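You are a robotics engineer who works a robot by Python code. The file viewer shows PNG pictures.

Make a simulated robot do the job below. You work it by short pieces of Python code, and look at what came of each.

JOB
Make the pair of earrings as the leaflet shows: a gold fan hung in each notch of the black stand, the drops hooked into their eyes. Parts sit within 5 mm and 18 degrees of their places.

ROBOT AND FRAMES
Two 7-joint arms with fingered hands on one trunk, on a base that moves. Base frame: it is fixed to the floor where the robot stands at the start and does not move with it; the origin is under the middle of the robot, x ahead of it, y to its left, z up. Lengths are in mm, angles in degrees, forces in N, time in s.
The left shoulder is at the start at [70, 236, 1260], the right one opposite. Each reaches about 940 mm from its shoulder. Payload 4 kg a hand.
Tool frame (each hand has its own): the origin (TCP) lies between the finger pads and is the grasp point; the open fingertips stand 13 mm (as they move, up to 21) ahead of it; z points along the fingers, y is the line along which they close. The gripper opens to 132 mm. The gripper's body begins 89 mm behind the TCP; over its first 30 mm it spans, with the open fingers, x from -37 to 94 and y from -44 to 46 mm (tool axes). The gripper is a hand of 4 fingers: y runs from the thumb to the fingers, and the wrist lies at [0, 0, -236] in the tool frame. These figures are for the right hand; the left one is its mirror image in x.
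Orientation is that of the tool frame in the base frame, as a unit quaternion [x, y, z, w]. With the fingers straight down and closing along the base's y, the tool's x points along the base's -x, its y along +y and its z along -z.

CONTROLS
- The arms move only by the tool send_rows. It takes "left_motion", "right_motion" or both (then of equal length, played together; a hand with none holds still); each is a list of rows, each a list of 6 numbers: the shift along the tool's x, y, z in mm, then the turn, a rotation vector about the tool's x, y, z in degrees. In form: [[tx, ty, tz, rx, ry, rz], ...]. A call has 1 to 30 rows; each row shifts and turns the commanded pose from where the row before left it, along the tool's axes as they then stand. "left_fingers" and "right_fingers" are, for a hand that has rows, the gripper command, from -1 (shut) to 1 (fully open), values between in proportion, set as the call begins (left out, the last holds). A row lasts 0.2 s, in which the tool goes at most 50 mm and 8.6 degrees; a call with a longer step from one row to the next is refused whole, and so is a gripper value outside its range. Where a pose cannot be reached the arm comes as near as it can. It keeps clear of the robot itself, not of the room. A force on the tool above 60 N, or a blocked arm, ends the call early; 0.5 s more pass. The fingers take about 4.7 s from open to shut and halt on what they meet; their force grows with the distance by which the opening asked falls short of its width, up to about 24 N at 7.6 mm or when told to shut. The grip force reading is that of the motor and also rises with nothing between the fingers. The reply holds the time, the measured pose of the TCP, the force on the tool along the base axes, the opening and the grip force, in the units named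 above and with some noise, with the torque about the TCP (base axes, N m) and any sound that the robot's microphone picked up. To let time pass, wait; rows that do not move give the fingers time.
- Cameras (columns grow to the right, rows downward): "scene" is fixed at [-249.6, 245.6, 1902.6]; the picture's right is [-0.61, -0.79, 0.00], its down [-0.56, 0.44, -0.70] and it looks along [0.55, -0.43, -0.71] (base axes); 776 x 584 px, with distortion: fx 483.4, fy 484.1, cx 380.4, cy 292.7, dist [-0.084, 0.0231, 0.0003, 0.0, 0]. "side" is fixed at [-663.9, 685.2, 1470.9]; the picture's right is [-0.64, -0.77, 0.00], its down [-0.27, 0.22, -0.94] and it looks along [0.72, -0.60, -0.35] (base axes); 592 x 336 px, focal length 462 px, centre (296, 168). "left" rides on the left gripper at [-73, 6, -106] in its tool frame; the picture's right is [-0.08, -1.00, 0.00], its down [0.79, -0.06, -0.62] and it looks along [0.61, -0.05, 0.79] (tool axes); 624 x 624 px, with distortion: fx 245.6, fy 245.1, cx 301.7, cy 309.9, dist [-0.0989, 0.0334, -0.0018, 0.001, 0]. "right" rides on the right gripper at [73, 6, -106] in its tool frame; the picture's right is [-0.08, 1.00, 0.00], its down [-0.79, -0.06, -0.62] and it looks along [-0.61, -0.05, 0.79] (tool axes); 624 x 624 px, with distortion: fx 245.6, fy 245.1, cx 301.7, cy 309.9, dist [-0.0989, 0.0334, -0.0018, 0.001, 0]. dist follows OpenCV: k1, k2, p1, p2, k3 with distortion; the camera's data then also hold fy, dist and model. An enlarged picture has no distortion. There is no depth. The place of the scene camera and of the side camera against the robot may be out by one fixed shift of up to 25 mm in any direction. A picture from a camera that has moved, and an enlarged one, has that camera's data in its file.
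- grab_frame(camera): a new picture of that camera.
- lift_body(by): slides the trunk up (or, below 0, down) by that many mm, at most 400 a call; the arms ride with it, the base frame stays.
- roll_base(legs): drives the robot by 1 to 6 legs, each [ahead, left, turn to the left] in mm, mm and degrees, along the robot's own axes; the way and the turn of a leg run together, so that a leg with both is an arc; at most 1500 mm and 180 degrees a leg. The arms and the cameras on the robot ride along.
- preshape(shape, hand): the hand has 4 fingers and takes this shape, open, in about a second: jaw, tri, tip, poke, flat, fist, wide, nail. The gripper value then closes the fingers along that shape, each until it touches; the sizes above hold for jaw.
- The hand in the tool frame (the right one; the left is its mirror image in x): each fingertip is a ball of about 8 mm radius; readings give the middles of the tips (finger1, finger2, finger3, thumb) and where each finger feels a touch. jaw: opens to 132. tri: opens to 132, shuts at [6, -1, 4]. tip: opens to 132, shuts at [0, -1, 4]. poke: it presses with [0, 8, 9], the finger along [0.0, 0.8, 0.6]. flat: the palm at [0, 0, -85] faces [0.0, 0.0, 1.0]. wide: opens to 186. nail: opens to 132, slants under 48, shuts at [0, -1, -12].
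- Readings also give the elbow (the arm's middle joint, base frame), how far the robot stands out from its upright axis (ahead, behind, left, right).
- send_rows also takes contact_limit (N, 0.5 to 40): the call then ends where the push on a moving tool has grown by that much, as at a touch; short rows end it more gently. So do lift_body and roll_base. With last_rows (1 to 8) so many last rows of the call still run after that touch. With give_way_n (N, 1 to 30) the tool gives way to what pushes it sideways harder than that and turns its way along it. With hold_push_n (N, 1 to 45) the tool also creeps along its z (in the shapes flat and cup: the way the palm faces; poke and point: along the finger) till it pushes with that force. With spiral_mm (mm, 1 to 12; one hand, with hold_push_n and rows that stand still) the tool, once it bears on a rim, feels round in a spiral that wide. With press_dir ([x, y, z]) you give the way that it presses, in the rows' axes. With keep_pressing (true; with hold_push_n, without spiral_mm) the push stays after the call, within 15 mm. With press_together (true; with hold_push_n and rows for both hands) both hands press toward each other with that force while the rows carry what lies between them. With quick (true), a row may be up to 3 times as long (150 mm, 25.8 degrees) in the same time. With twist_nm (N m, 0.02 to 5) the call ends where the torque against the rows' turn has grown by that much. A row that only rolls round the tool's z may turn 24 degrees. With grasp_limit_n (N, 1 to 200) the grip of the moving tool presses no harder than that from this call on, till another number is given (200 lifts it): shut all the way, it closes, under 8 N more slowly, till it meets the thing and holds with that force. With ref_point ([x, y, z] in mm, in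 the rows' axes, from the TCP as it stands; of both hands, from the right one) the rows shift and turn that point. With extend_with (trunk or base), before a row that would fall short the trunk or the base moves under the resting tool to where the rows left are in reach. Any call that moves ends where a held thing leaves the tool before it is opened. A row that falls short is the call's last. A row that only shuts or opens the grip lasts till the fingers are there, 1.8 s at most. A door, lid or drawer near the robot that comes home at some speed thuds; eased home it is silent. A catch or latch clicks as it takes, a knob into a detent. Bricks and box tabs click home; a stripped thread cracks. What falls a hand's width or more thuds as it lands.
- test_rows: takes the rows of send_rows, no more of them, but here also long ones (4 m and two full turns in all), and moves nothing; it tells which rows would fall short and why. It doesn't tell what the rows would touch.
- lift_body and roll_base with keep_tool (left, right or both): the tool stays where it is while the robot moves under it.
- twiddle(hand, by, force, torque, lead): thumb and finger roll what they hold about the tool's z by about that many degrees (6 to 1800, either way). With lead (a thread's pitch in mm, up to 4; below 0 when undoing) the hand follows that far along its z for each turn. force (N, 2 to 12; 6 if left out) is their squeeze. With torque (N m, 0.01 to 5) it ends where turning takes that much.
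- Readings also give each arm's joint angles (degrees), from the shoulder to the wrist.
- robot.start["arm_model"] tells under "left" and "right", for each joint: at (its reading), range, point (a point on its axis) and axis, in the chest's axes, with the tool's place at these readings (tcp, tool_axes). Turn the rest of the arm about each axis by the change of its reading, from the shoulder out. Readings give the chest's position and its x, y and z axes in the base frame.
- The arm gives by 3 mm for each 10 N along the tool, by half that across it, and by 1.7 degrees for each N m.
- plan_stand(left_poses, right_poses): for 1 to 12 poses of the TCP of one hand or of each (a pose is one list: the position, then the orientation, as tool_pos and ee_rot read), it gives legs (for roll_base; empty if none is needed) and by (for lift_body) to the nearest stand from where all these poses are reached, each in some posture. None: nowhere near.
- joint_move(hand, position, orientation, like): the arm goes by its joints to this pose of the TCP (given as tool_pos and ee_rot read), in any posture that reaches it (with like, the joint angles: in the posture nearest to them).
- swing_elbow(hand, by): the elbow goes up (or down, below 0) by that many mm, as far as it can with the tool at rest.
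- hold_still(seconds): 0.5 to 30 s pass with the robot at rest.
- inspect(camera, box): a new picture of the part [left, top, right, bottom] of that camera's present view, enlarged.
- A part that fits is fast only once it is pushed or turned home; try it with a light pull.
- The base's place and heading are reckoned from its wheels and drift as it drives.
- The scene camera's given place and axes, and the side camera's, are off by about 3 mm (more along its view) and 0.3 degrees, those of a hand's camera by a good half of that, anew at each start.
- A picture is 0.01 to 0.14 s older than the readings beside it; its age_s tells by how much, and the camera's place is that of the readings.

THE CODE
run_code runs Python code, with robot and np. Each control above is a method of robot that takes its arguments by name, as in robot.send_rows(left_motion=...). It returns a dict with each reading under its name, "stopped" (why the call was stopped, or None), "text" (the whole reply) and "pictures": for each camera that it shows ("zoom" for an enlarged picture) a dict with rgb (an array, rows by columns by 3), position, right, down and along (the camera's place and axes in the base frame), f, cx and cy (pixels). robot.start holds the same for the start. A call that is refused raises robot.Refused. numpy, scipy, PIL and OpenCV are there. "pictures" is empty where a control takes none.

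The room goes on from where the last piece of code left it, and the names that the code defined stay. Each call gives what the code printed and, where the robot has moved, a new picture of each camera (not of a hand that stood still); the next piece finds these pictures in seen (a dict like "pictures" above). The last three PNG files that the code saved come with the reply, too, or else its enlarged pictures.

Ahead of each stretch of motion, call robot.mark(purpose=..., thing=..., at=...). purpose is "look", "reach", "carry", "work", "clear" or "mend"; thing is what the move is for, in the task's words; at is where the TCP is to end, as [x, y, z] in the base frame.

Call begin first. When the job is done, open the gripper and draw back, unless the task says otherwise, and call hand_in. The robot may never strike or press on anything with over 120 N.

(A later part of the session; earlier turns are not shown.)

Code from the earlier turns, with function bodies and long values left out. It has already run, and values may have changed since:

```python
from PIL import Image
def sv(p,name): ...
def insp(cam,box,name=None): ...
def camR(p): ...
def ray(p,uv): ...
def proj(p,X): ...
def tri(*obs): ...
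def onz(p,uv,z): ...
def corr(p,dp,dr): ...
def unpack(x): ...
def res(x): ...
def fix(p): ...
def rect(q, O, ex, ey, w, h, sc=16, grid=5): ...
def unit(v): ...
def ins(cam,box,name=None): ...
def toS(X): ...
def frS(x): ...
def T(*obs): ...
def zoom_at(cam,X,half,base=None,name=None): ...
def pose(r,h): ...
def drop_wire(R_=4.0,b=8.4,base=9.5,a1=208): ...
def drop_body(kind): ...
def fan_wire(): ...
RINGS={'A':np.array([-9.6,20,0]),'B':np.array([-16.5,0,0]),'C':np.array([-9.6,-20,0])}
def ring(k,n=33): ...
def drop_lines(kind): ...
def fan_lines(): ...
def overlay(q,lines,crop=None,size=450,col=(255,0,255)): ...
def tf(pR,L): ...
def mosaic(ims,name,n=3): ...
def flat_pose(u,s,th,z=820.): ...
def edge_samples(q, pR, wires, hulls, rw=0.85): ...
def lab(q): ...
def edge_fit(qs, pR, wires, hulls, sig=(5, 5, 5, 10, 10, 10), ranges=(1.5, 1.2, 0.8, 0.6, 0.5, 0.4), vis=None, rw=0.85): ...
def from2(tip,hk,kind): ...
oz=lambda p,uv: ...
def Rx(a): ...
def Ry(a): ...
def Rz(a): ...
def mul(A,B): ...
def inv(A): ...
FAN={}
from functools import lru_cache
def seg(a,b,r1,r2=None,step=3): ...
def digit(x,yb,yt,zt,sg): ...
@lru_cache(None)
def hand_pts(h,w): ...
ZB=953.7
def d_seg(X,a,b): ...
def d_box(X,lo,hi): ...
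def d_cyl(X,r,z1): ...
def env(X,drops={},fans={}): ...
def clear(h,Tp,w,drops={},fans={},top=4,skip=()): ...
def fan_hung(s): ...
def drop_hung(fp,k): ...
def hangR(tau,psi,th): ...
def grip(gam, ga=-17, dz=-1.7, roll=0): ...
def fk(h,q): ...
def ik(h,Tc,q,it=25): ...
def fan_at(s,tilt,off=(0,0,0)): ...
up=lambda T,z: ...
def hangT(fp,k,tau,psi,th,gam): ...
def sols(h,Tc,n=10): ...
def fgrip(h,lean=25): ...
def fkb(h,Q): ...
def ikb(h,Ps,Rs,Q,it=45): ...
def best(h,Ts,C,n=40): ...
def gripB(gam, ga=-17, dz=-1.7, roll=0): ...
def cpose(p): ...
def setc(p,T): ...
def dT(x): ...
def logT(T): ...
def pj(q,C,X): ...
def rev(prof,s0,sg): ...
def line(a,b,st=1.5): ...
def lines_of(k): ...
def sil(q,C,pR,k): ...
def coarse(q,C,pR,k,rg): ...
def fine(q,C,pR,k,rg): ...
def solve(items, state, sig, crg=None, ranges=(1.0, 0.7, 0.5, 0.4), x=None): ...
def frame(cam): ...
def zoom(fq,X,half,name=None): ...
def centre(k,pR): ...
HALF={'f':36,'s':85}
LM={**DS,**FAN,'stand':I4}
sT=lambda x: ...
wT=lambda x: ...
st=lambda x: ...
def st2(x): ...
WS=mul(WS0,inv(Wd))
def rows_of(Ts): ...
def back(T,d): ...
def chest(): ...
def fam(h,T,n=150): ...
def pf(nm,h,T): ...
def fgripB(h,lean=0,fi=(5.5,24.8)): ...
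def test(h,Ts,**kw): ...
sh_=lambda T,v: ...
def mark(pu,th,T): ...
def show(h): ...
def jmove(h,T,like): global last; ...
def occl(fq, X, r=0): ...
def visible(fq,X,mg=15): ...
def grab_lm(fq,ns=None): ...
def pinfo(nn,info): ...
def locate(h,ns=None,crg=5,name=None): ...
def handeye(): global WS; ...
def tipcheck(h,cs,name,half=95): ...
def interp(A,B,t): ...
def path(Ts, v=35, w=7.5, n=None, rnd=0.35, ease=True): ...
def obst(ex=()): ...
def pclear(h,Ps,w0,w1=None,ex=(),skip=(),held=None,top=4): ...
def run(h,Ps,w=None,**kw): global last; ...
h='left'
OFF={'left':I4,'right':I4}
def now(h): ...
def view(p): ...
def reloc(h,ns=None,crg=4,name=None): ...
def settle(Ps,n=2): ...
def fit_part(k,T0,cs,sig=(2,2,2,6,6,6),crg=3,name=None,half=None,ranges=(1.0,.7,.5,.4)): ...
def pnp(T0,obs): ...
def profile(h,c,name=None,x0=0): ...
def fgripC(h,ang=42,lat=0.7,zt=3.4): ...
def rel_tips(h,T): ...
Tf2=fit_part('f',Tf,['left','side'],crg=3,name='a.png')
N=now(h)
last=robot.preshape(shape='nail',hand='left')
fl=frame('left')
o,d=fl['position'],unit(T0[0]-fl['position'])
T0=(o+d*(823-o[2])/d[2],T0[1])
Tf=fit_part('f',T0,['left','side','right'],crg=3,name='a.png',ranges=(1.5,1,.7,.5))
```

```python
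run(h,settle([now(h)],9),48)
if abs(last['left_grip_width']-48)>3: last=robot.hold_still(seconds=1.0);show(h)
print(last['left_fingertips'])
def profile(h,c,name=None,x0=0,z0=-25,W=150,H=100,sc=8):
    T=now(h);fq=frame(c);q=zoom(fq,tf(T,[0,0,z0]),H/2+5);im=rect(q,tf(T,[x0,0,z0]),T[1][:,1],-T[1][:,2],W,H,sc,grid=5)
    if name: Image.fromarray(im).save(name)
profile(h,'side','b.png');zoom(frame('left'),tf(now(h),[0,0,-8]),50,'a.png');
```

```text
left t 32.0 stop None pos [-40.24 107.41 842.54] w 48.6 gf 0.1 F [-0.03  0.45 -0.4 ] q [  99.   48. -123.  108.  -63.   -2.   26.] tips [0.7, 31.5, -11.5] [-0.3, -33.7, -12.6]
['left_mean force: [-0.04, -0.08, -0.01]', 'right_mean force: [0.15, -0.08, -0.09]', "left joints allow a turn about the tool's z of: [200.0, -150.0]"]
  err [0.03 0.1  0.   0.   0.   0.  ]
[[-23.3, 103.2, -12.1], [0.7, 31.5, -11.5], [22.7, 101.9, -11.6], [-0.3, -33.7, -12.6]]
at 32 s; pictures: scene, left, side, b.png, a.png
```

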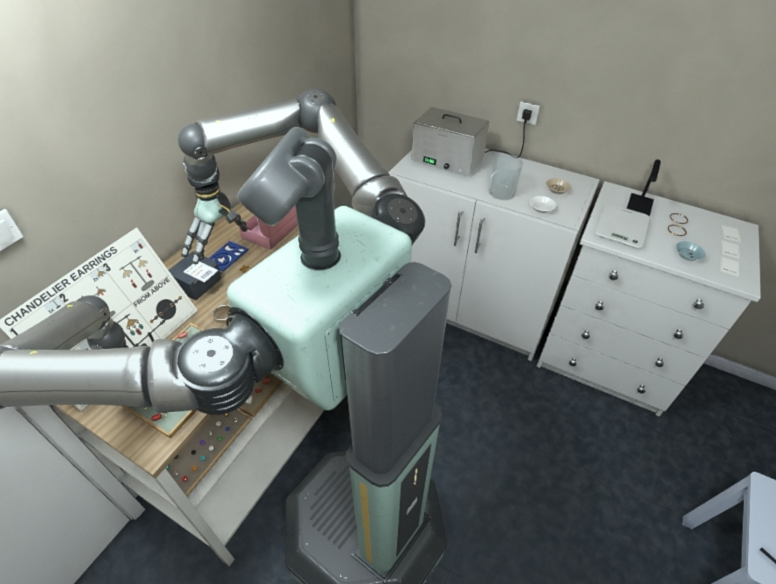

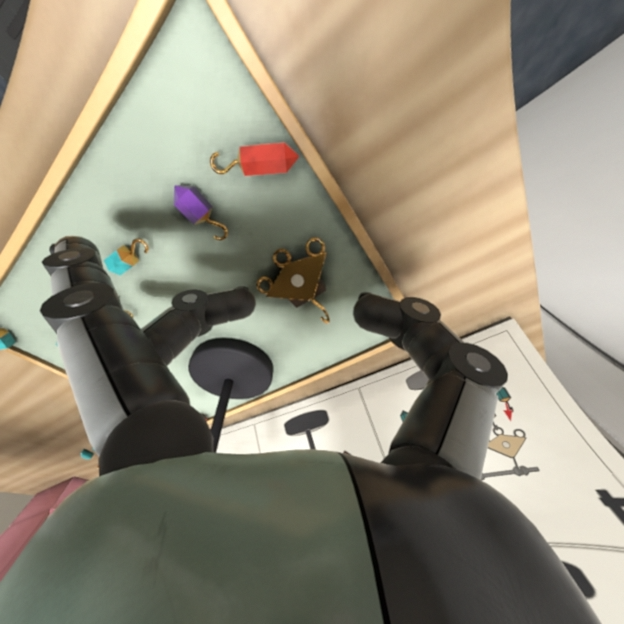

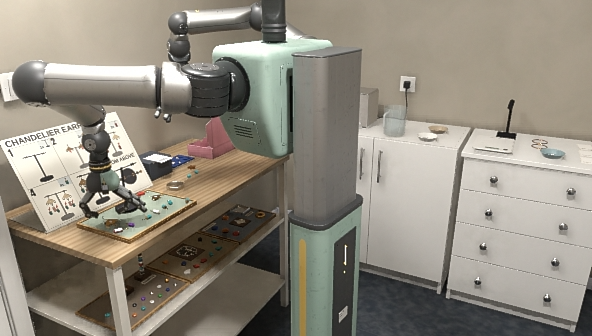

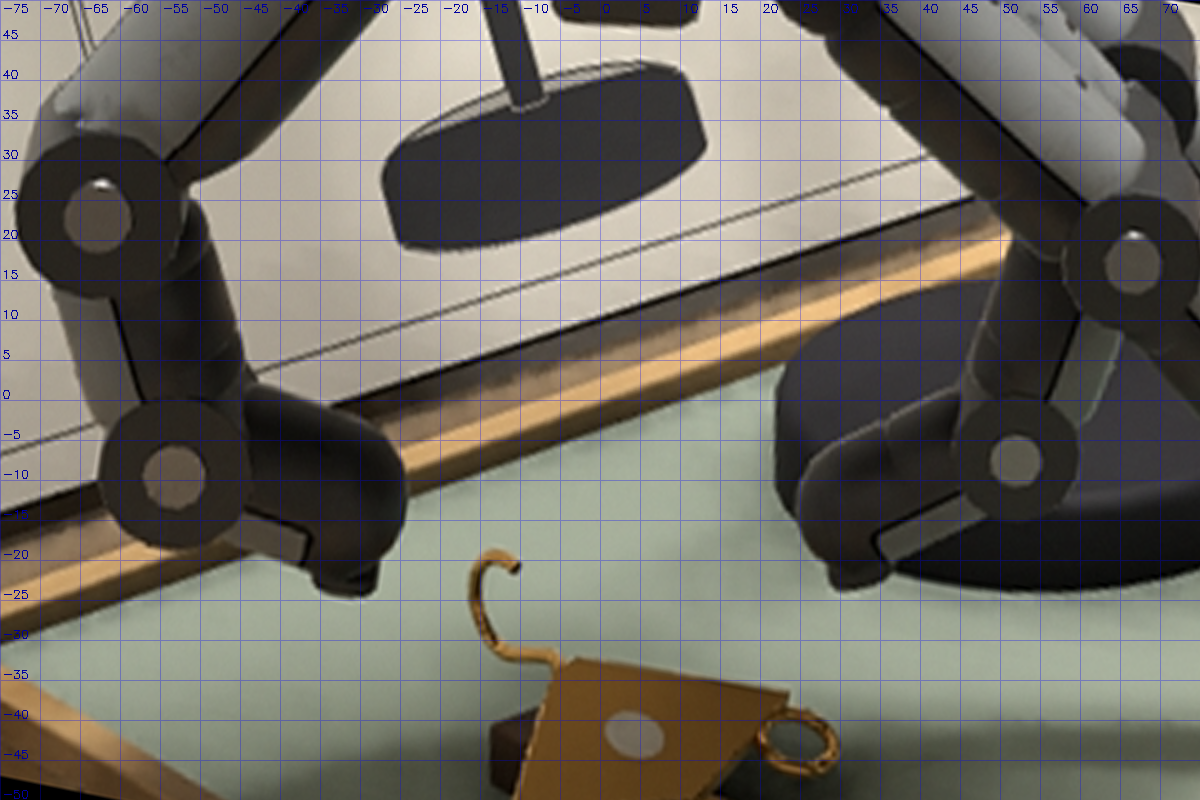

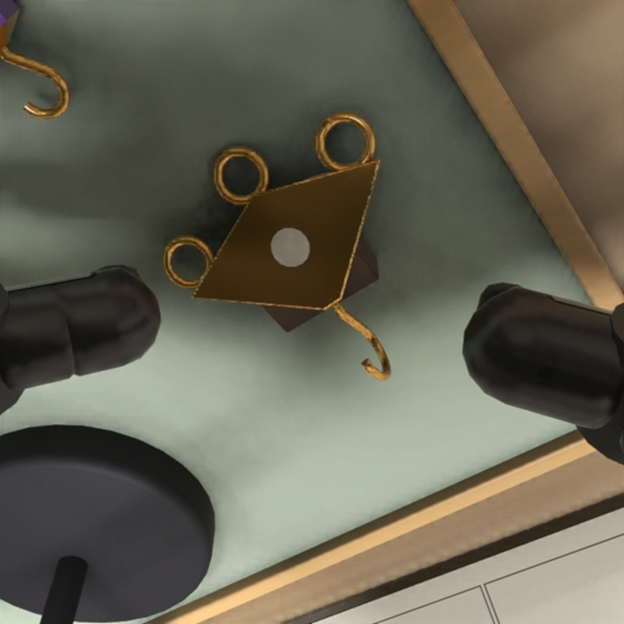

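```python
def digitN(yb,yt,zt,sg,r):
    tip=np.array([yt,zt]);dip=tip+21.3*np.array([np.sin(np.radians(70)),-np.cos(np.radians(70))]);b=np.array([yb,-89.]);v=dip-b;L=np.linalg.norm(v)
    a=(50.5**2-34**2+L*L)/(2*L);pip=b+v/L*a+np.array([v[1],-v[0]])/L*np.sqrt(max(0,50.5**2-a*a))
    j=np.array([b,pip,dip,tip]);j=np.c_[np.zeros(4),sg*j[:,0],j[:,1]]
    return np.vstack([seg(j[0],j[1],r+2),seg(j[1],j[2],r+2,r+.7),seg(j[2],j[3],r+.7,r)])
_hp=hand_pts
SHAPE={'left':'nail','right':'tip'}
@lru_cache(None)
def _hp2(h,w,shape):
    d=dict(_hp(h,w))
    if shape=='nail' and w<70: d['finger']=digitN(29,w/2+7.7,-11.5,1,8);d['thumb']=digitN(27,w/2+9.4,-12.6,-1,9)
    d['spare']=np.vstack([d['spare'],digit(23,29,90,-1.5,1),digit(-23,29,90,-1.5,1)])
    return d
def hand_pts(h,w): return _hp2(h,w,SHAPE[h])
def sgrip(fy,pitch=0,c=(-2.5,0,0),zt=-12):   # side pinch in the fan frame; fingers on the side fy
    R=Ry(pitch)@np.diag([-fy,fy,-1.]);return np.array(c,float)-R@[0,-0.4,zt],R
for pit in (21,15):
    g_=sgrip(1,pit,(-2.6,0,1.5));G=mul(FAN['f1'],g_);print(pit,G[0],clear(h,G,56,*obst(['f1']),top=6))
    for s in (44.7,-44.7):
      for tilt in (25,35):
        H_=mul(fan_at(s,tilt),g_)
        print(' ',s,tilt,[clear(h,sh_(H_,o),w,*obst(['f1']),top=2) for o,w in (([9,0,0],46),([0,0,-3],56))])
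        print('    ',test(h,[sh_(now(h),[-25,25,25]),sh_(G,[-25,25,45]),G,sh_(G,[-20,15,25]),sh_(H_,[-20,0,-10]),H_])[:140])
pf('pick',h,G);pf('hang',h,mul(fan_at(44.7,30),g_))
```

```text
21 [-42.92 102.1  811.33] [(-2.0, 'finger', 'rim'), (-1.5, 'spare', 'table'), (-0.1, 'finger', 'floor'), (1.3, 'thumb', 'floor'), (9.2, 'finger', 'table'), (9.3, 'palm', 'bar')]
  44.7 25 [[(-5.6, 'thumb', 'post'), (8.6, 'thumb', 'bar')], [(2.2, 'thumb', 'post'), (17.3, 'thumb', 'bar')]]
     every row is in reach
  44.7 35 [[(-2.1, 'thumb', 'post'), (7.7, 'thumb', 'bar')], [(5.9, 'thumb', 'post'), (16.9, 'thumb', 'bar')]]
     every row is in reach
  -44.7 25 [[(-12.1, 'spare', 'bar'), (-5.2, 'finger', 'post')], [(-8.0, 'spare', 'bar'), (2.5, 'finger', 'post')]]
     every row is in reach
  -44.7 35 [[(-11.0, 'spare', 'bar'), (-1.6, 'finger', 'post')], [(-8.4, 'spare', 'bar'), (6.4, 'finger', 'post')]]
     every row is in reach
15 [-41.67 102.17 811.4 ] [(-3.9, 'spare', 'table'), (-2.0, 'finger', 'rim'), (-0.1, 'finger', 'floor'), (1.2, 'thumb', 'floor'), (9.2, 'finger', 'table'), (10.5, 'thumb', 'table')]
  44.7 25 [[(-5.3, 'thumb', 'post'), (10.1, 'thumb', 'bar')], [(2.3, 'thumb', 'post'), (18.4, 'thumb', 'bar')]]
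     every row is in reach
  44.7 35 [[(-1.8, 'thumb', 'post'), (9.1, 'thumb', 'bar')], [(6.1, 'thumb', 'post'), (18.1, 'thumb', 'bar')]]
     every row is in reach
  -44.7 25 [[(-13.1, 'spare', 'bar'), (-4.9, 'finger', 'post')], [(-6.6, 'spare', 'bar'), (2.7, 'finger', 'post')]]
     every row is in reach
  -44.7 35 [[(-12.0, 'spare', 'bar'), (-1.3, 'finger', 'post')], [(-7.0, 'spare', 'bar'), (6.6, 'finger', 'post')]]
     every row is in reach
pick left
    22 [  89.   50. -115.  109.  -62.  -14. -113.] [-178.  339. 1244.]
    5 [   4.    3.    1.  112.    8. -110.   92.] [-400.  139.  917.]
hang left
    13 [ 100.   40. -123.  131.  -69.  -56.  -83.] [-147.  289. 1291.]
    12 [ 10.  40. -42. 132.  36. -85. 116.] [-357.  325.  991.]
    0 [  3. -23.  -9. 130.  84. -61.   4.] [-430.  -16.  945.]
at 32 s; pictures: scene, side
```

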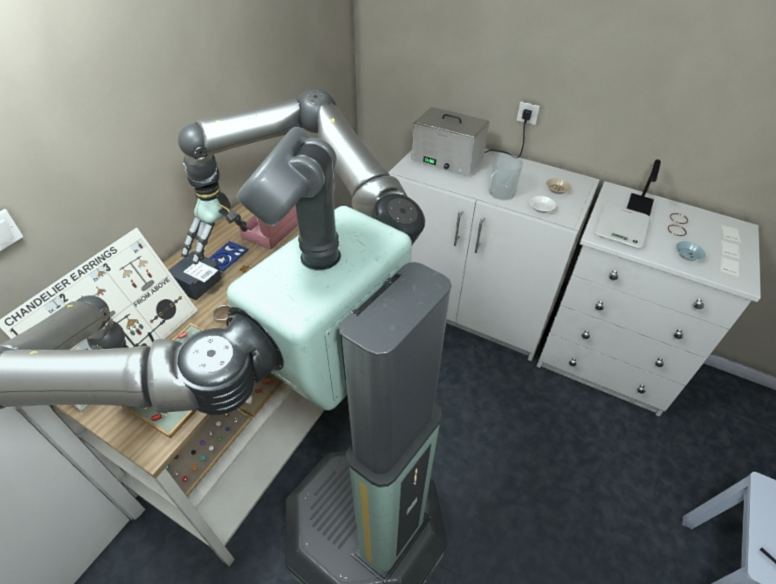

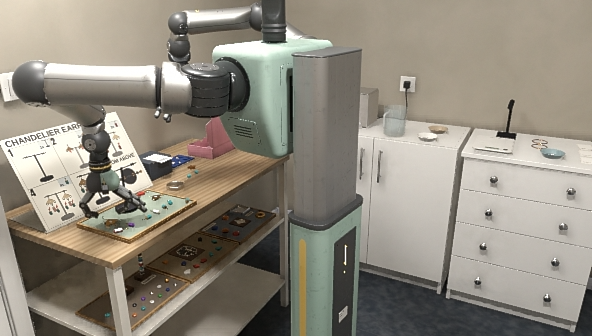

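```python
g_=sgrip(1,21,(-2.8,0,1.8));G=mul(FAN['f1'],g_);print(logT(G))
Ps=path([now(h),sh_(interp(now(h),sh_(G,[0,0,28]),0.6),[-5,5,0]),sh_(G,[0,0,12])],w=12)
c=pclear(h,Ps,48,52);print(c,max(np.linalg.norm(r[3:]) for r in rows_of(Ps)))
Ps=path([now(h),sh_(interp(now(h),sh_(G,[0,0,28]),0.6),[-5,5,0]),sh_(G,[0,0,12])],w=8.3)
if c[0][0]>2:
    mark('reach','left gold fan',G);run(h,settle(Ps),52.5)
    reloc('left',['r1','purple','t1','white','f1','stand'],name='c.png')
    print(rel_tips(h,FAN['f1']),logT(mul(inv(G),now(h))))
```

```text
[-43.21 102.09 811.54  -4.7  179.89  -1.49]
[(3.7, 'palm', 'bar', 14), (3.7, 'thumb', 'f1', 6), (6.0, 'finger', 'f1', 14), (10.2, 'finger', 'rim', 14)] 11.158467970242679
left t 36.3 stop None pos [-42.87 101.39 824.03] w 51.9 gf 0.0 F [ 0.5 -0.1 -0.2] q [  97.   47. -123.  107.  -61.   -3. -111.] tips [-0.2, 34.0, -7.6] [0.0, -36.0, -9.0]
['left_mean force: [0.02, 0.57, 0.17]', 'right_mean force: [-0.13, -0.04, 0.06]', "left joints allow a turn about the tool's z of: [60.0, -290.0]"]
  err [-0.31 -0.73 -0.47 -0.46  0.27  0.29]
locate left [-1.93  0.23 -0.38  0.1   0.32  0.27]
r1/le:0.99,0.03 purple/le:0.98,0.08 t1/le:0.96,0.04 f1/le:0.96,0.05
  tcp shift [0.1  1.17 0.31] total [0.25 0.74 1.37]
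[[  1.03  34.62   9.36]
 [  0.98 -35.38  10.81]] [ -0.47   0.23 -12.8   -0.05   0.14   0.3 ]
at 36 s; pictures: scene, left, side, c.png
```

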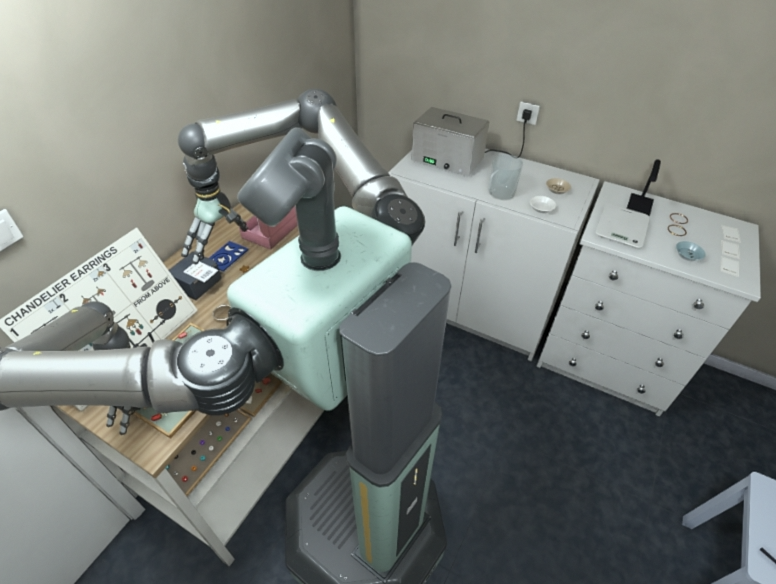

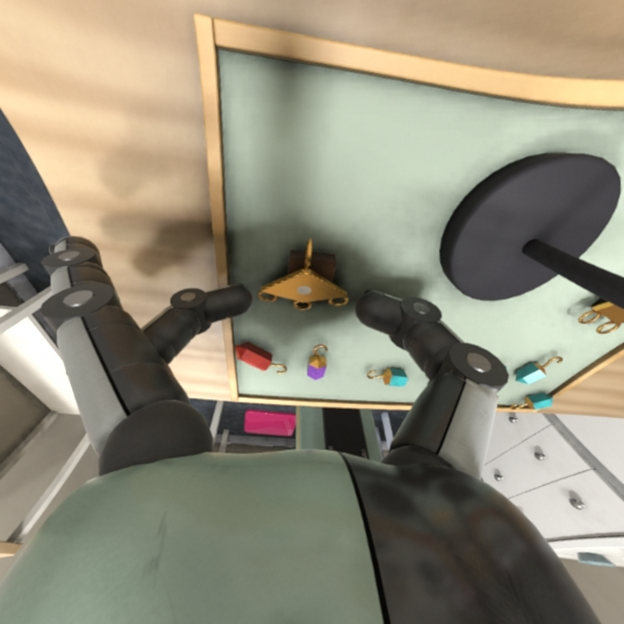

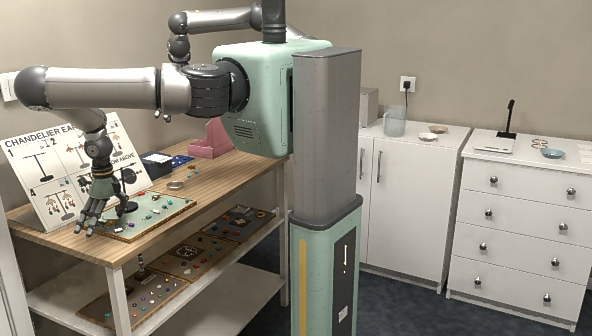

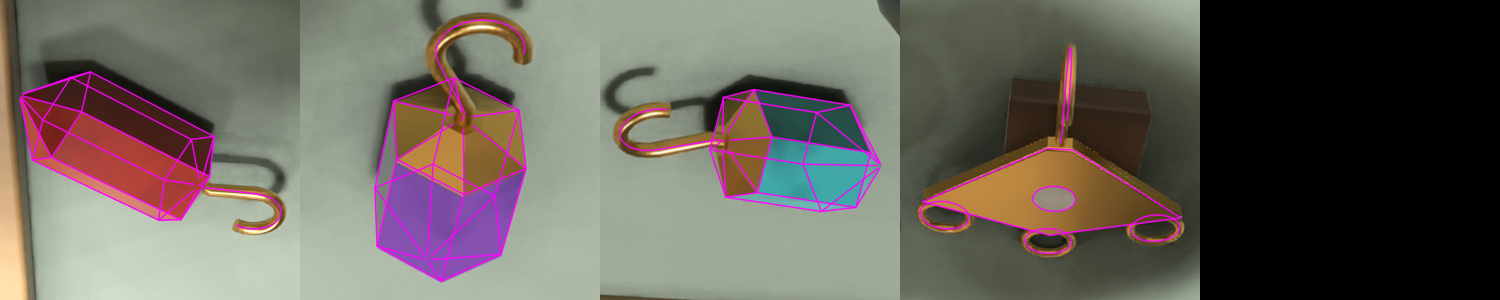

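```python
run(h,path([now(h),back(G,5.0)],v=5),contact_limit=3)
run(h,settle(path([now(h),back(G,0.4)],v=2.5)),48.4,contact_limit=2.5,grasp_limit_n=3)
reloc('left',['r1','purple','t1','white','t2','t3','f2'])
Tf=fit_part('f',FAN['f1'],['left','right'],crg=2,name='a.png')
print(rel_tips(h,Tf),logT(mul(inv(G),now(h))))
zoom(frame('left'),Tf[0],45,'b.png');
```

```text
left t 37.4 stop None pos [-42.82 101.68 817.24] w 51.9 gf 0.0 F [-0.4  0.6 -0.4] q [  96.   46. -124.  106.  -60.   -3. -112.] tips [-0.2, 34.0, -7.6] [0.0, -36.0, -9.0]
["left joints allow a turn about the tool's z of: [60.0, -290.0]"]
  err [-0.38 -0.53 -0.69 -0.05  0.14  0.19]
left t 38.9 stop stopped in row 5 (left hand): the force on the tool changed by as much as was asked; the commanded pose now lies on the row's line, as far along as the tool got pos [-43.42 102.56 812.44] w 46.2 gf 3.1 F [-0.34 -0.29 -0.4 ] q [  96.   47. -124.  106.  -60.   -4. -112.] tips [0.0, 29.6, -9.8] [0.1, -33.5, -11.9]
['left_touch: [-, [1.4, 24.4, -9.4], -, [0.8, -26.1, -9.3]]', "left joints allow a turn about the tool's z of: [60.0, -290.0]", "stopped in row 5 (left hand): the force on the tool changed by as much as was asked; the commanded pose now lies on the row's line, as far along as the tool got"]
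  err [ 0.18  0.47 -0.5   0.14 -0.18 -0.06]
locate left [ 0.76  0.94  1.02 -0.11 -0.16 -0.09]
r1/le:0.98,0.05 purple/le:0.99,0.08 t1/le:0.97,0.05 t3/le:0.92,0.06
  tcp shift [-1.52 -0.59 -0.07] total [-1.26  0.1   1.29]
fit f [-0.7   0.06 -0.17 -0.09  3.75 -0.01]
f/le:0.91,0.06
[[ -4.31  29.89   1.09]
 [ -3.74 -33.22   2.99]] [ 1.73 -0.04 -0.82 -0.03 -0.05 -0.04]
at 39 s; pictures: scene, left, side, a.png, b.png
```

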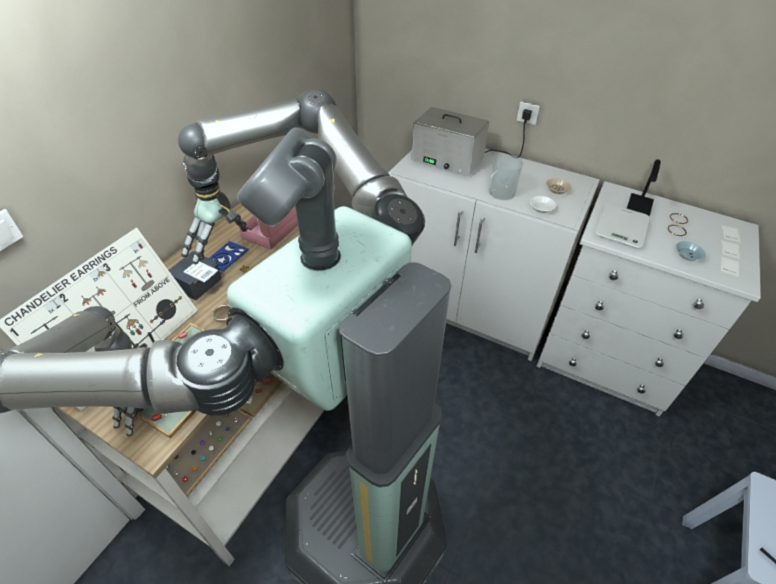

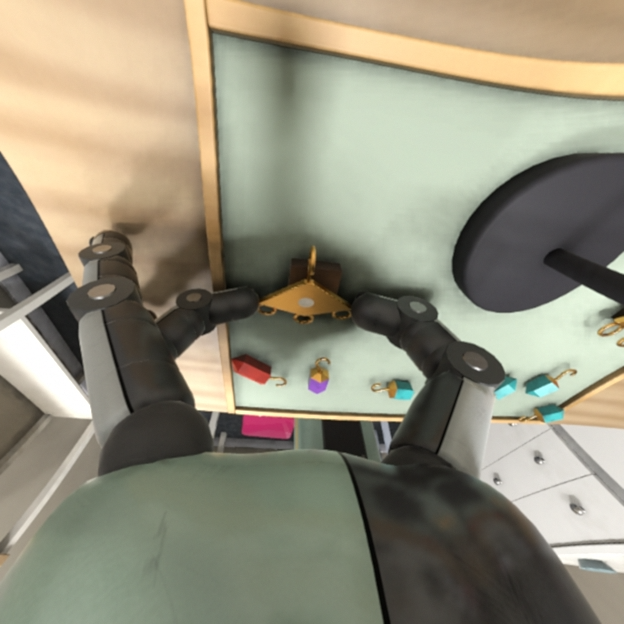

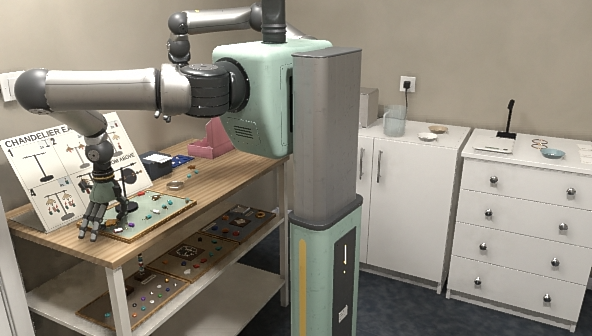

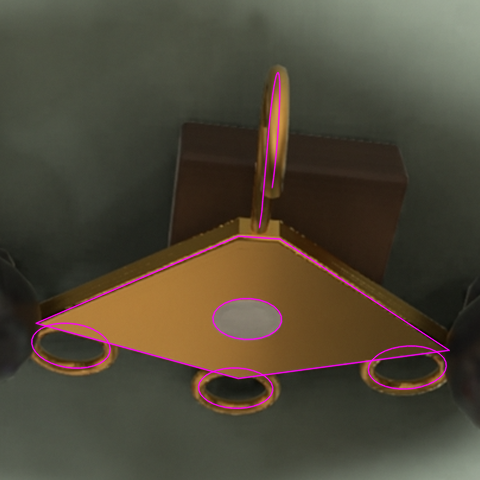

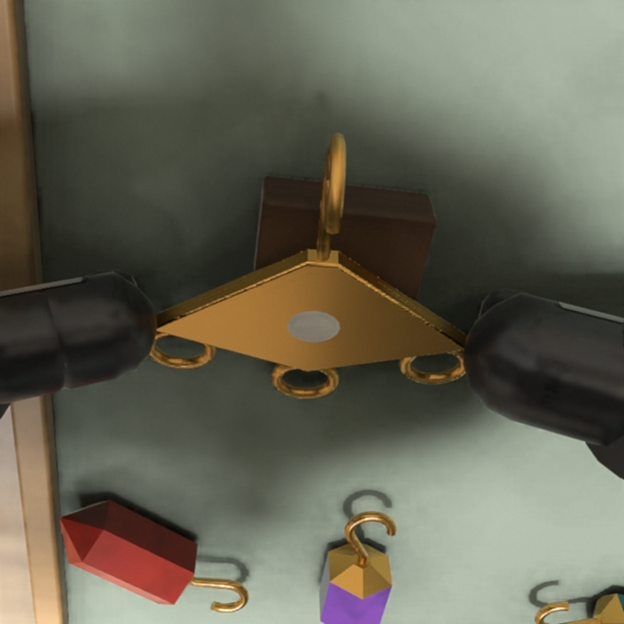

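```python
IN=mul(inv(now(h)),Tf);print(last['left_fingertips'])
mark('carry','left gold fan',mul(fan_at(44.7,30),g_))
run(h,settle(path([now(h),sh_(now(h),[-4,0,14])],v=6)))
Tf=fit_part('f',mul(now(h),IN),['left'],crg=3,name='a.png',ranges=(1.5,1,.7,.5));print(rel_tips(h,Tf),logT(IN),logT(mul(inv(now(h)),Tf)),last['left_fingertips'])
zoom(frame('side'),Tf[0],45,'b.png');
```

```text
[[-22.9, 91.7, -4.5], [0.0, 29.6, -9.8], [23.2, 91.0, -4.6], [0.1, -33.5, -11.9]]
left t 40.6 stop None pos [-50.6  102.33 825.68] w 47.4 gf 0.6 F [-0.31  1.32 -0.2 ] q [  97.   48. -123.  108.  -61.   -4. -110.] tips [-0.1, 30.7, -10.4] [0.1, -33.5, -11.9]
['left_mean force: [0.34, 0.05, 0.13]', 'left_touch: [-, [1.7, 23.5, -10.1], -, [1.1, -24.3, -10.9]]', 'right_mean force: [0.33, 0.06, 0.04]', "left joints allow a turn about the tool's z of: [60.0, -290.0]"]
  err [1.65 0.46 0.67 0.   0.   0.  ]
fit f [ 0.51 -0.75  0.94 -0.37  1.47  0.12]
f/le:0.93,0.07
[[ -4.5   31.74   0.79]
 [ -4.36 -32.48   1.73]] [ -4.4   -0.29 -10.09  -0.08 162.79   0.17] [ -4.61  -1.04 -11.14   0.   164.26   0.73] [[-22.6, 100.5, -10.0], [-0.1, 30.7, -10.4], [22.6, 100.9, -10.4], [0.1, -33.5, -11.9]]
at 41 s; pictures: scene, left, side, a.png, b.png
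```

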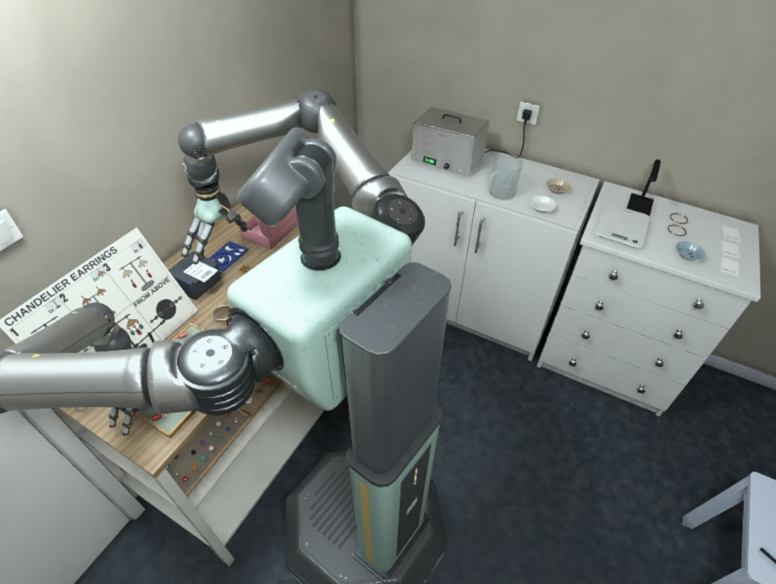

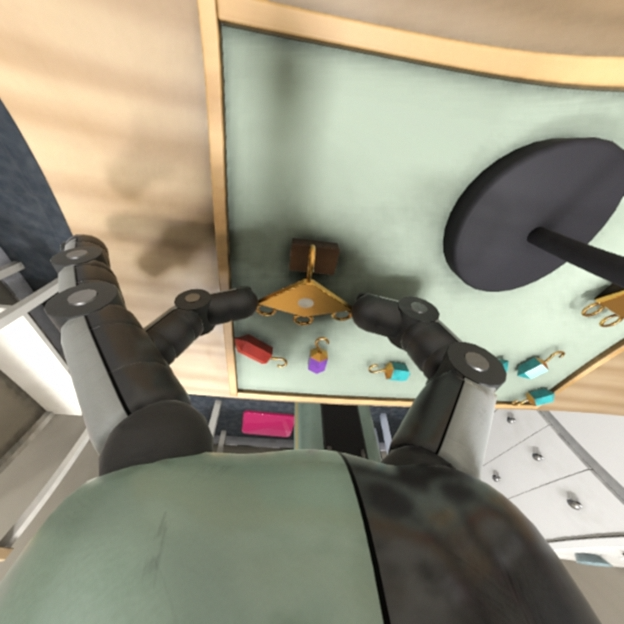

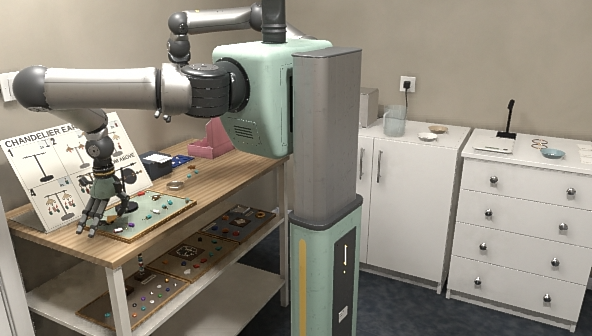

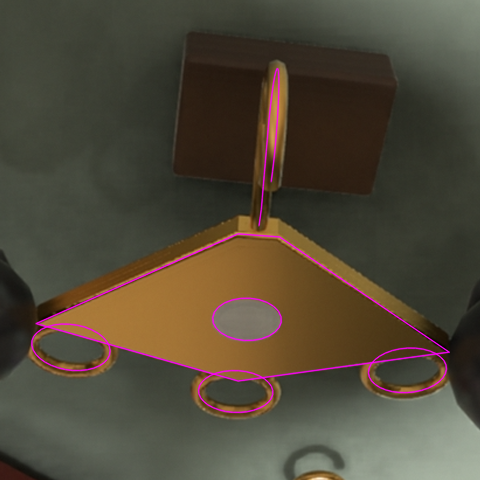

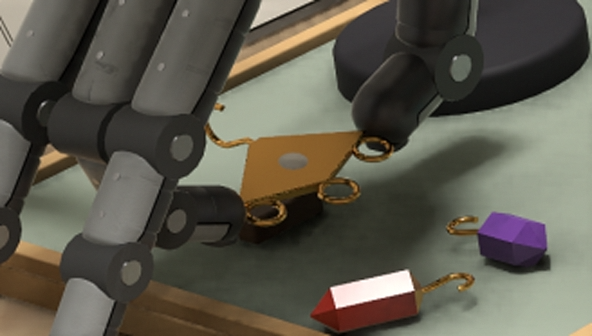

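```python
IN=mul(inv(now(h)),Tf)
run(h,settle([now(h),sh_(now(h),[-2,0,2])],3),0,grasp_limit_n=2.5)
Tf=fit_part('f',mul(now(h),IN),['left'],crg=3,name='a.png',ranges=(1.5,1,.7,.5));print(rel_tips(h,Tf),logT(IN),logT(mul(inv(now(h)),Tf)),last['left_fingertips'])
```

```text
left t 41.9 stop None pos [-51.83 101.45 829.09] w 42.8 gf 3.0 F [ 1.46  0.36 -0.2 ] q [  98.   48. -123.  109.  -61.   -4. -110.] tips [-0.2, 29.8, -10.8] [-0.5, -31.6, -12.0]
['left_mean force: [-0.02, 0.07, 0.01]', 'left_touch: [-, [0.5, 23.5, -11.3], -, [0.4, -23.9, -10.2]]', 'right_mean force: [-0.03, 0.32, 0.04]', "left joints allow a turn about the tool's z of: [60.0, -290.0]"]
  err [-0.72 -0.95 -1.39  0.    0.    0.  ]
fit f [-2.48  1.65 -0.66  1.46  1.24  0.15]
f/le:0.90,0.07
[[ -1.77  29.23   1.01]
 [ -1.42 -32.15   3.12]] [ -4.61  -1.04 -11.14   0.   164.26   0.73] [ -2.4    0.6   -9.82   0.5  165.5   -1.34] [[-23.4, 95.9, -6.7], [-0.2, 29.8, -10.8], [23.7, 92.7, -4.8], [-0.5, -31.6, -12.0]]
at 42 s; pictures: scene, left, side, a.png
```

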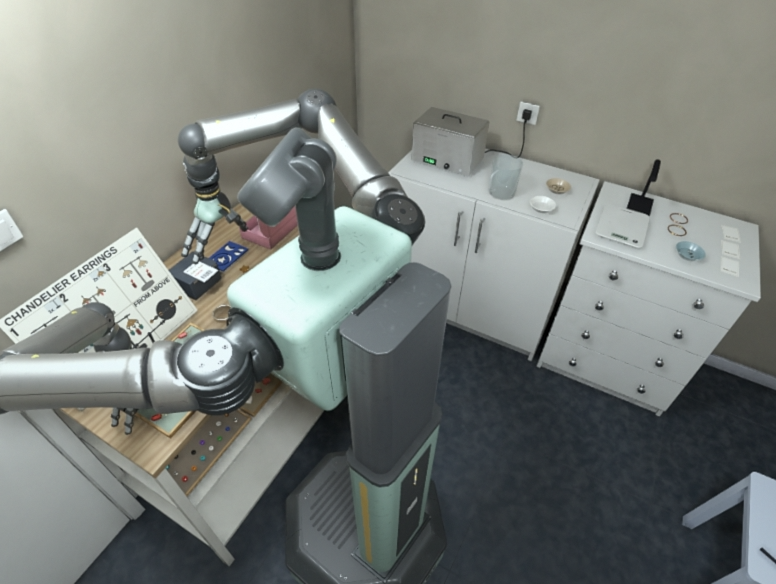

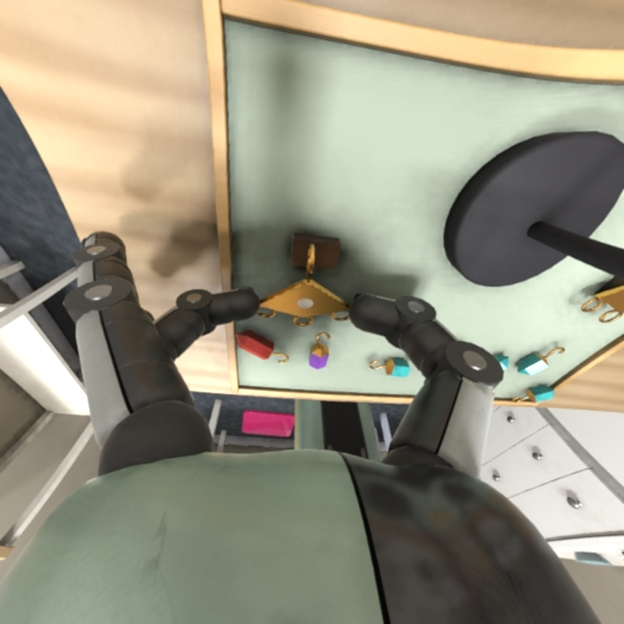

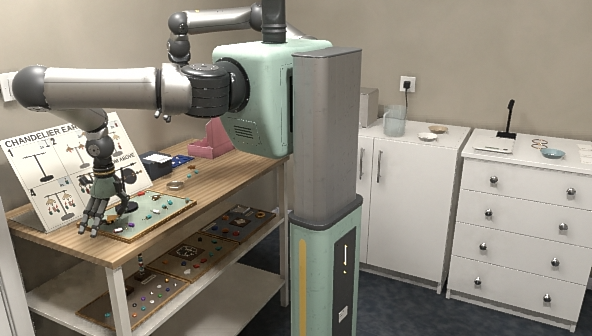

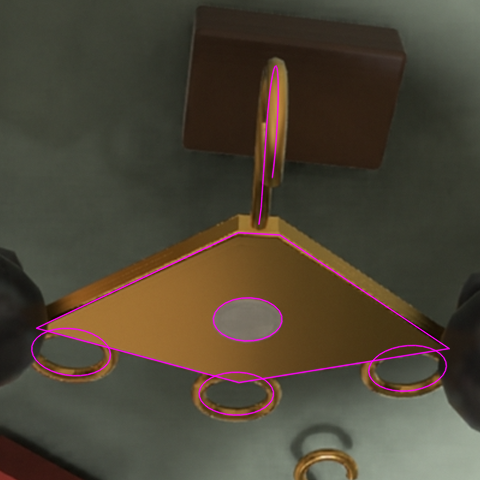

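```python
IN=mul(inv(now(h)),Tf)
last=robot.hold_still(seconds=0.8);show(h)
Tf=fit_part('f',mul(now(h),IN),['left'],crg=3,name='a.png',ranges=(1.5,1,.7,.5));print(rel_tips(h,Tf),logT(IN),logT(mul(inv(now(h)),Tf)),last['left_fingertips'])
```

```text
left t 42.7 stop None pos [-51.83 101.45 828.99] w 42.8 gf 2.7 F [ 0.38  0.38 -0.3 ] q [  98.   48. -123.  109.  -61.   -4. -110.] tips [-0.2, 29.8, -10.8] [-0.5, -31.6, -12.0]
['left_mean force: [-0.28, 0.08, 0.13]', 'left_touch: [-, [0.2, 23.6, -10.6], -, [0.7, -24.0, -10.0]]', 'right_mean force: [0.11, -0.01, 0.08]']
fit f [-0.17  0.01 -0.17  0.    0.15  0.02]
f/le:0.89,0.06
[[ -1.59  29.22   1.17]
 [ -1.27 -32.15   3.29]] [ -2.4    0.6   -9.82   0.5  165.5   -1.34] [ -2.28   0.61  -9.62   0.53 165.66  -1.34] [[-22.8, 93.0, -4.0], [-0.2, 29.8, -10.8], [23.7, 92.7, -4.8], [-0.5, -31.6, -12.0]]
at 43 s; pictures: scene, side, a.png
```

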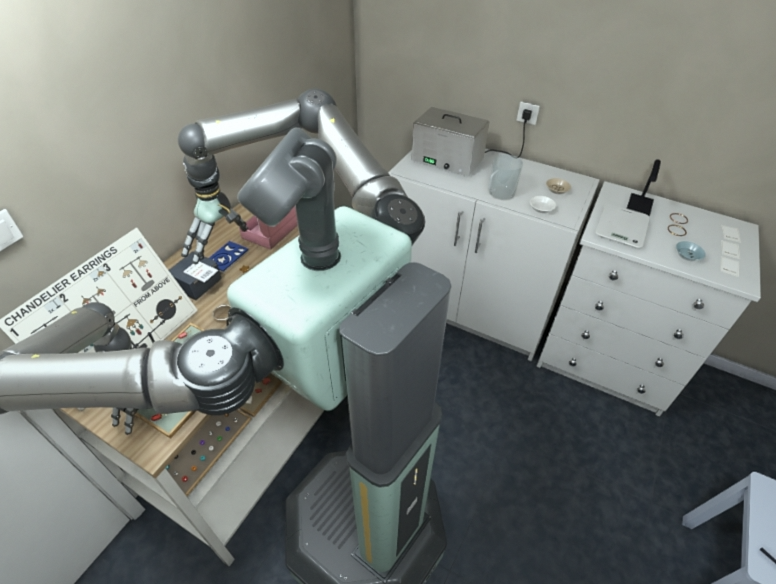

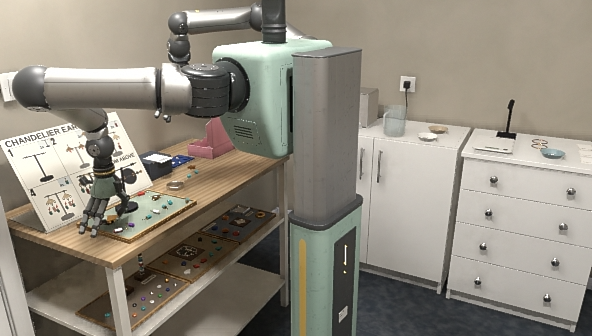

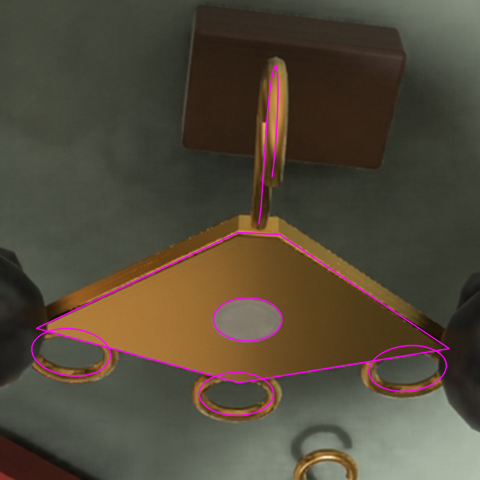

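```python
IN=mul(inv(now(h)),Tf);LM.pop('f1')
NOT={k:tf(LM['stand'],[0,k*44.7,ZB]) for k in (1,-1)}
def fanp(k,tilt,yaw,b,ds=0):    # fan pose with the bar's axis at b=(u,n) of the fan frame
    R=Rz(yaw)@Ry(-90+tilt);return NOT[k]+[0,ds,0]-R@[b[0],0,b[1]],R
tool=lambda Tp:mul(Tp,inv(IN))
W1=tool(fanp(1,35,-16,(18,10.5),30));W2=tool(fanp(1,35,-16,(18,10.5)))
Ps=path([now(h),sh_(now(h),[-4,0,6]),sh_(W1,[-3,5,-2]),W2],rnd=.3)
print(len(Ps),pclear(h,Ps,45,held=('f',IN)),test(h,Ps[1:]))
seat=lambda t,r:(25.8+r*np.cos(np.radians(t)),r*np.sin(np.radians(t)))
P2=path([W2,tool(fanp(1,35,-14,(20.3,3.6))),tool(fanp(1,32,-7,(25,0))),tool(fanp(1,30,-2,seat(30,2.3)))],v=4,w=4)
print(len(P2),pclear(h,P2,45),test(h,Ps[2::2]+P2[1:]))
print(pclear(h,[P2[-1]],56))
```

```text
10 [(3.3, 'part', 'bar', 8), (6.9, 'thumb', 'post', 9), (10.6, 'palm', 'bar', 0), (13.6, 'thumb', 'bar', 9)] every row is in reach
8 [(6.9, 'thumb', 'post', 0), (13.6, 'thumb', 'bar', 0), (14.1, 'finger', 'bar', 2), (32.9, 'spare', 'bar', 0)] every row is in reach
[(6.6, 'thumb', 'post', 0), (19.1, 'thumb', 'bar', 0), (24.2, 'finger', 'bar', 0), (36.6, 'spare', 'bar', 0)]
at 43 s; pictures: scene, side
```

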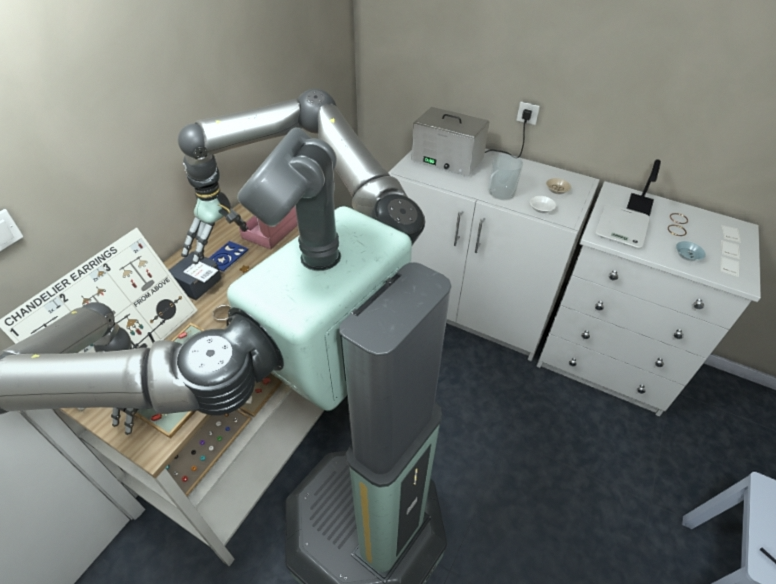

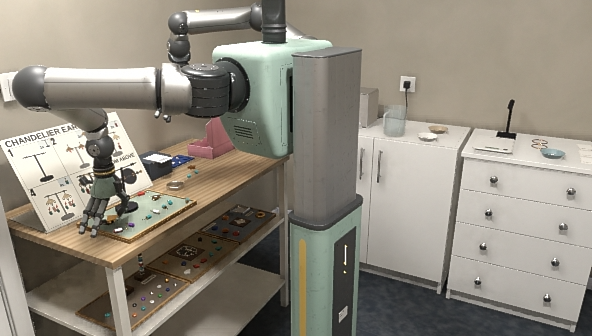

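```python
def solve_scene(objs,cs,crg=3,name=None,ranges=(1.2,.8,.6,.4),statics=None,size=420,focus=None):
    # objs: name -> (kind, pose, sigmas). Hand cameras are re-located together with the parts.
    its=[];nn=[];fq={c:frame(c) for c in cs}
    for c in cs:
        if c in OFF:
            a,b=grab_lm(fq[c],statics or [n for n in LM if n!='stand']);its+=a;nn+=b
        for X,hf in (([0,35,945],42),([0,-35,945],42),([0,0,875],45)):
            if visible(fq[c],np.array(X,float)): its.append((zoom(fq[c],X,hf),'s'));nn.append('stand')
    nS=len(its)
    for c in cs:
        for n,(k,T,sg) in objs.items():
            X=centre(k,T)
            if visible(fq[c],X) and not (occl(fq[c],X,-3) and occl(fq[c],tf(T,[0 if k!='f' else 22,0,0]),-2)): its.append((zoom(fq[c],X,HALF.get(k,24)+3),k));nn.append(n)
    on=list(objs);cp=[cpose(q) for q,_ in its];ci=[cs.index(q['cam']) for q,_ in its];nc=6*len(cs)
    Tm_=(np.array([0,0,900.]),np.eye(3));wc=lambda x:mul(mul(Tm_,dT(x)),inv(Tm_))
    def oo(x):
        O={}
        for i,n in enumerate(on):
            k,T,_=objs[n];Cc=(np.array([-10. if k!='f' else 0,0,0]),np.eye(3));O[n]=mul(T,mul(mul(Cc,dT(x[nc+6*i:nc+6*i+6])),inv(Cc)))
        return O
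    def st(x):
        W=[wc(x[6*i:6*i+6]) for i in range(len(cs))];O={**LM,**oo(x)};return [(mul(W[i],c),O[n]) for i,c,n in zip(ci,cp,nn)]
    sig=sum([[2.5,2.5,2.5,.3,.3,.3] if c in OFF else [.2,.2,.2,.02,.02,.02] for c in cs],[])+sum([list(objs[n][2]) for n in on],[])
    x,_,_=solve(its[:nS],st,sig,4,ranges=(1,.6))
    if on:
        x0=x.copy();y,_,_=solve(its[nS:],lambda y:st(np.r_[x0[:nc],y])[nS:],sig[nc:],crg,ranges=(1.5,1));x=np.r_[x0[:nc],y]
    x,info,_=solve(its,st,sig,None,ranges,x);pinfo(nn,info);O=oo(x)
    for i,c in enumerate(cs):
        if c in OFF: OFF[c]=mul(wc(x[6*i:6*i+6]),OFF[c]);print(' ',c,x[6*i:6*i+6],'total',now(c)[0]-mul(inv(WS),pose(last,c))[0])
    for i,n in enumerate(on): print(' ',n,x[nc+6*i:nc+6*i+6])
    if name:
        ims=[];S_=st(x)
        for j in range(nS,len(its)):
            if focus and nn[j] not in focus: continue
            k=its[j][1];own=np.vstack([tf(O[nn[j]],L) for L in lines_of(k)])
            ims.append(overlay(setc(its[j][0],S_[j][0]),[tf(O[n],L) for n in on for L in lines_of(objs[n][0])]+[tf(LM['stand'],L) for L in lines_of('s')],crop=own.mean(0)+(own-own.mean(0))*1.2,size=size))
        if ims: mosaic(ims,name,min(len(ims),4 if len(ims)>6 or len(ims)==4 else 3))
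    return O
W1=tool(fanp(1,35,-16,(18,10.5),26))
Ps=path([now(h),sh_(now(h),[-4,0,6]),W1],rnd=.3);print(pclear(h,Ps,45,held=('f',IN)))
run(h,settle(Ps),grasp_limit_n=1.4)
O=solve_scene({'fL':('f',mul(now(h),IN),(3,3,3,4,4,4))},['left','right','side'],name='a.png');print(rel_tips(h,O['fL']),logT(mul(inv(now(h)),O['fL'])),'bar in fan',tf(inv(O['fL']),NOT[1]+[0,26,0]))
```

```text
[(7.6, 'part', 'bar', 7), (10.6, 'palm', 'bar', 0), (10.9, 'thumb', 'bar', 8), (16.2, 'spare', 'table', 0)]
left t 44.7 stop None pos [  4.62  71.66 925.81] w 43.3 gf 1.2 F [ 0.05  0.63 -0.5 ] q [ 101.   65. -124.  131.  -37.  -42. -141.] tips [-0.2, 30.8, -9.8] [0.2, -31.3, -12.3]
['left_mean force: [0.1, 0.05, 0.0]', 'left_touch: [-, [0.4, 24.1, -10.1], -, [0.9, -24.0, -10.3]]', 'right_mean force: [0.07, -0.07, -0.13]', "left joints allow a turn about the tool's z of: [30.0, -320.0]"]
  err [-2.04  2.76 -0.73 -0.25 -0.07 -0.36]
t1/le:0.95,0.05 t4/le:0.96,0.06 r2/le:0.96,0.03 f2/le:0.94,0.06 stand/le:0.37,0.03 stand/le:0.44,0.05 stand/le:0.36,0.05 t2/ri:0.94,0.03 t3/ri:0.94,0.05 t4/ri:0.92,0.03 r2/ri:0.96,0.05 f2/ri:0.99,0.05 white/ri:0.98,0.13 stand/ri:0.55,0.05 stand/ri:0.56,0.05 stand/si:0.35,0.08 stand/si:0.28,0.05 stand/si:0.21,0.06 fL/le:0.88,0.03
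  left [-0.5   1.43 -0.25  0.11  0.03 -0.17] total [-1.28  1.62  1.11]
  right [-0.46  0.53  0.58 -0.12 -0.16 -0.02] total [-1.02  0.89  1.09]
  fL [-0.64 -1.1  -1.71 -0.2  -0.5  -0.52]
[[ -1.82  32.52   2.43]
 [ -1.45 -29.54   5.86]] [ -2.65  -1.68  -7.44   0.01 165.1   -1.23] bar in fan [16.6  -1.54 11.88]
at 45 s; pictures: scene, left, side, a.png
```

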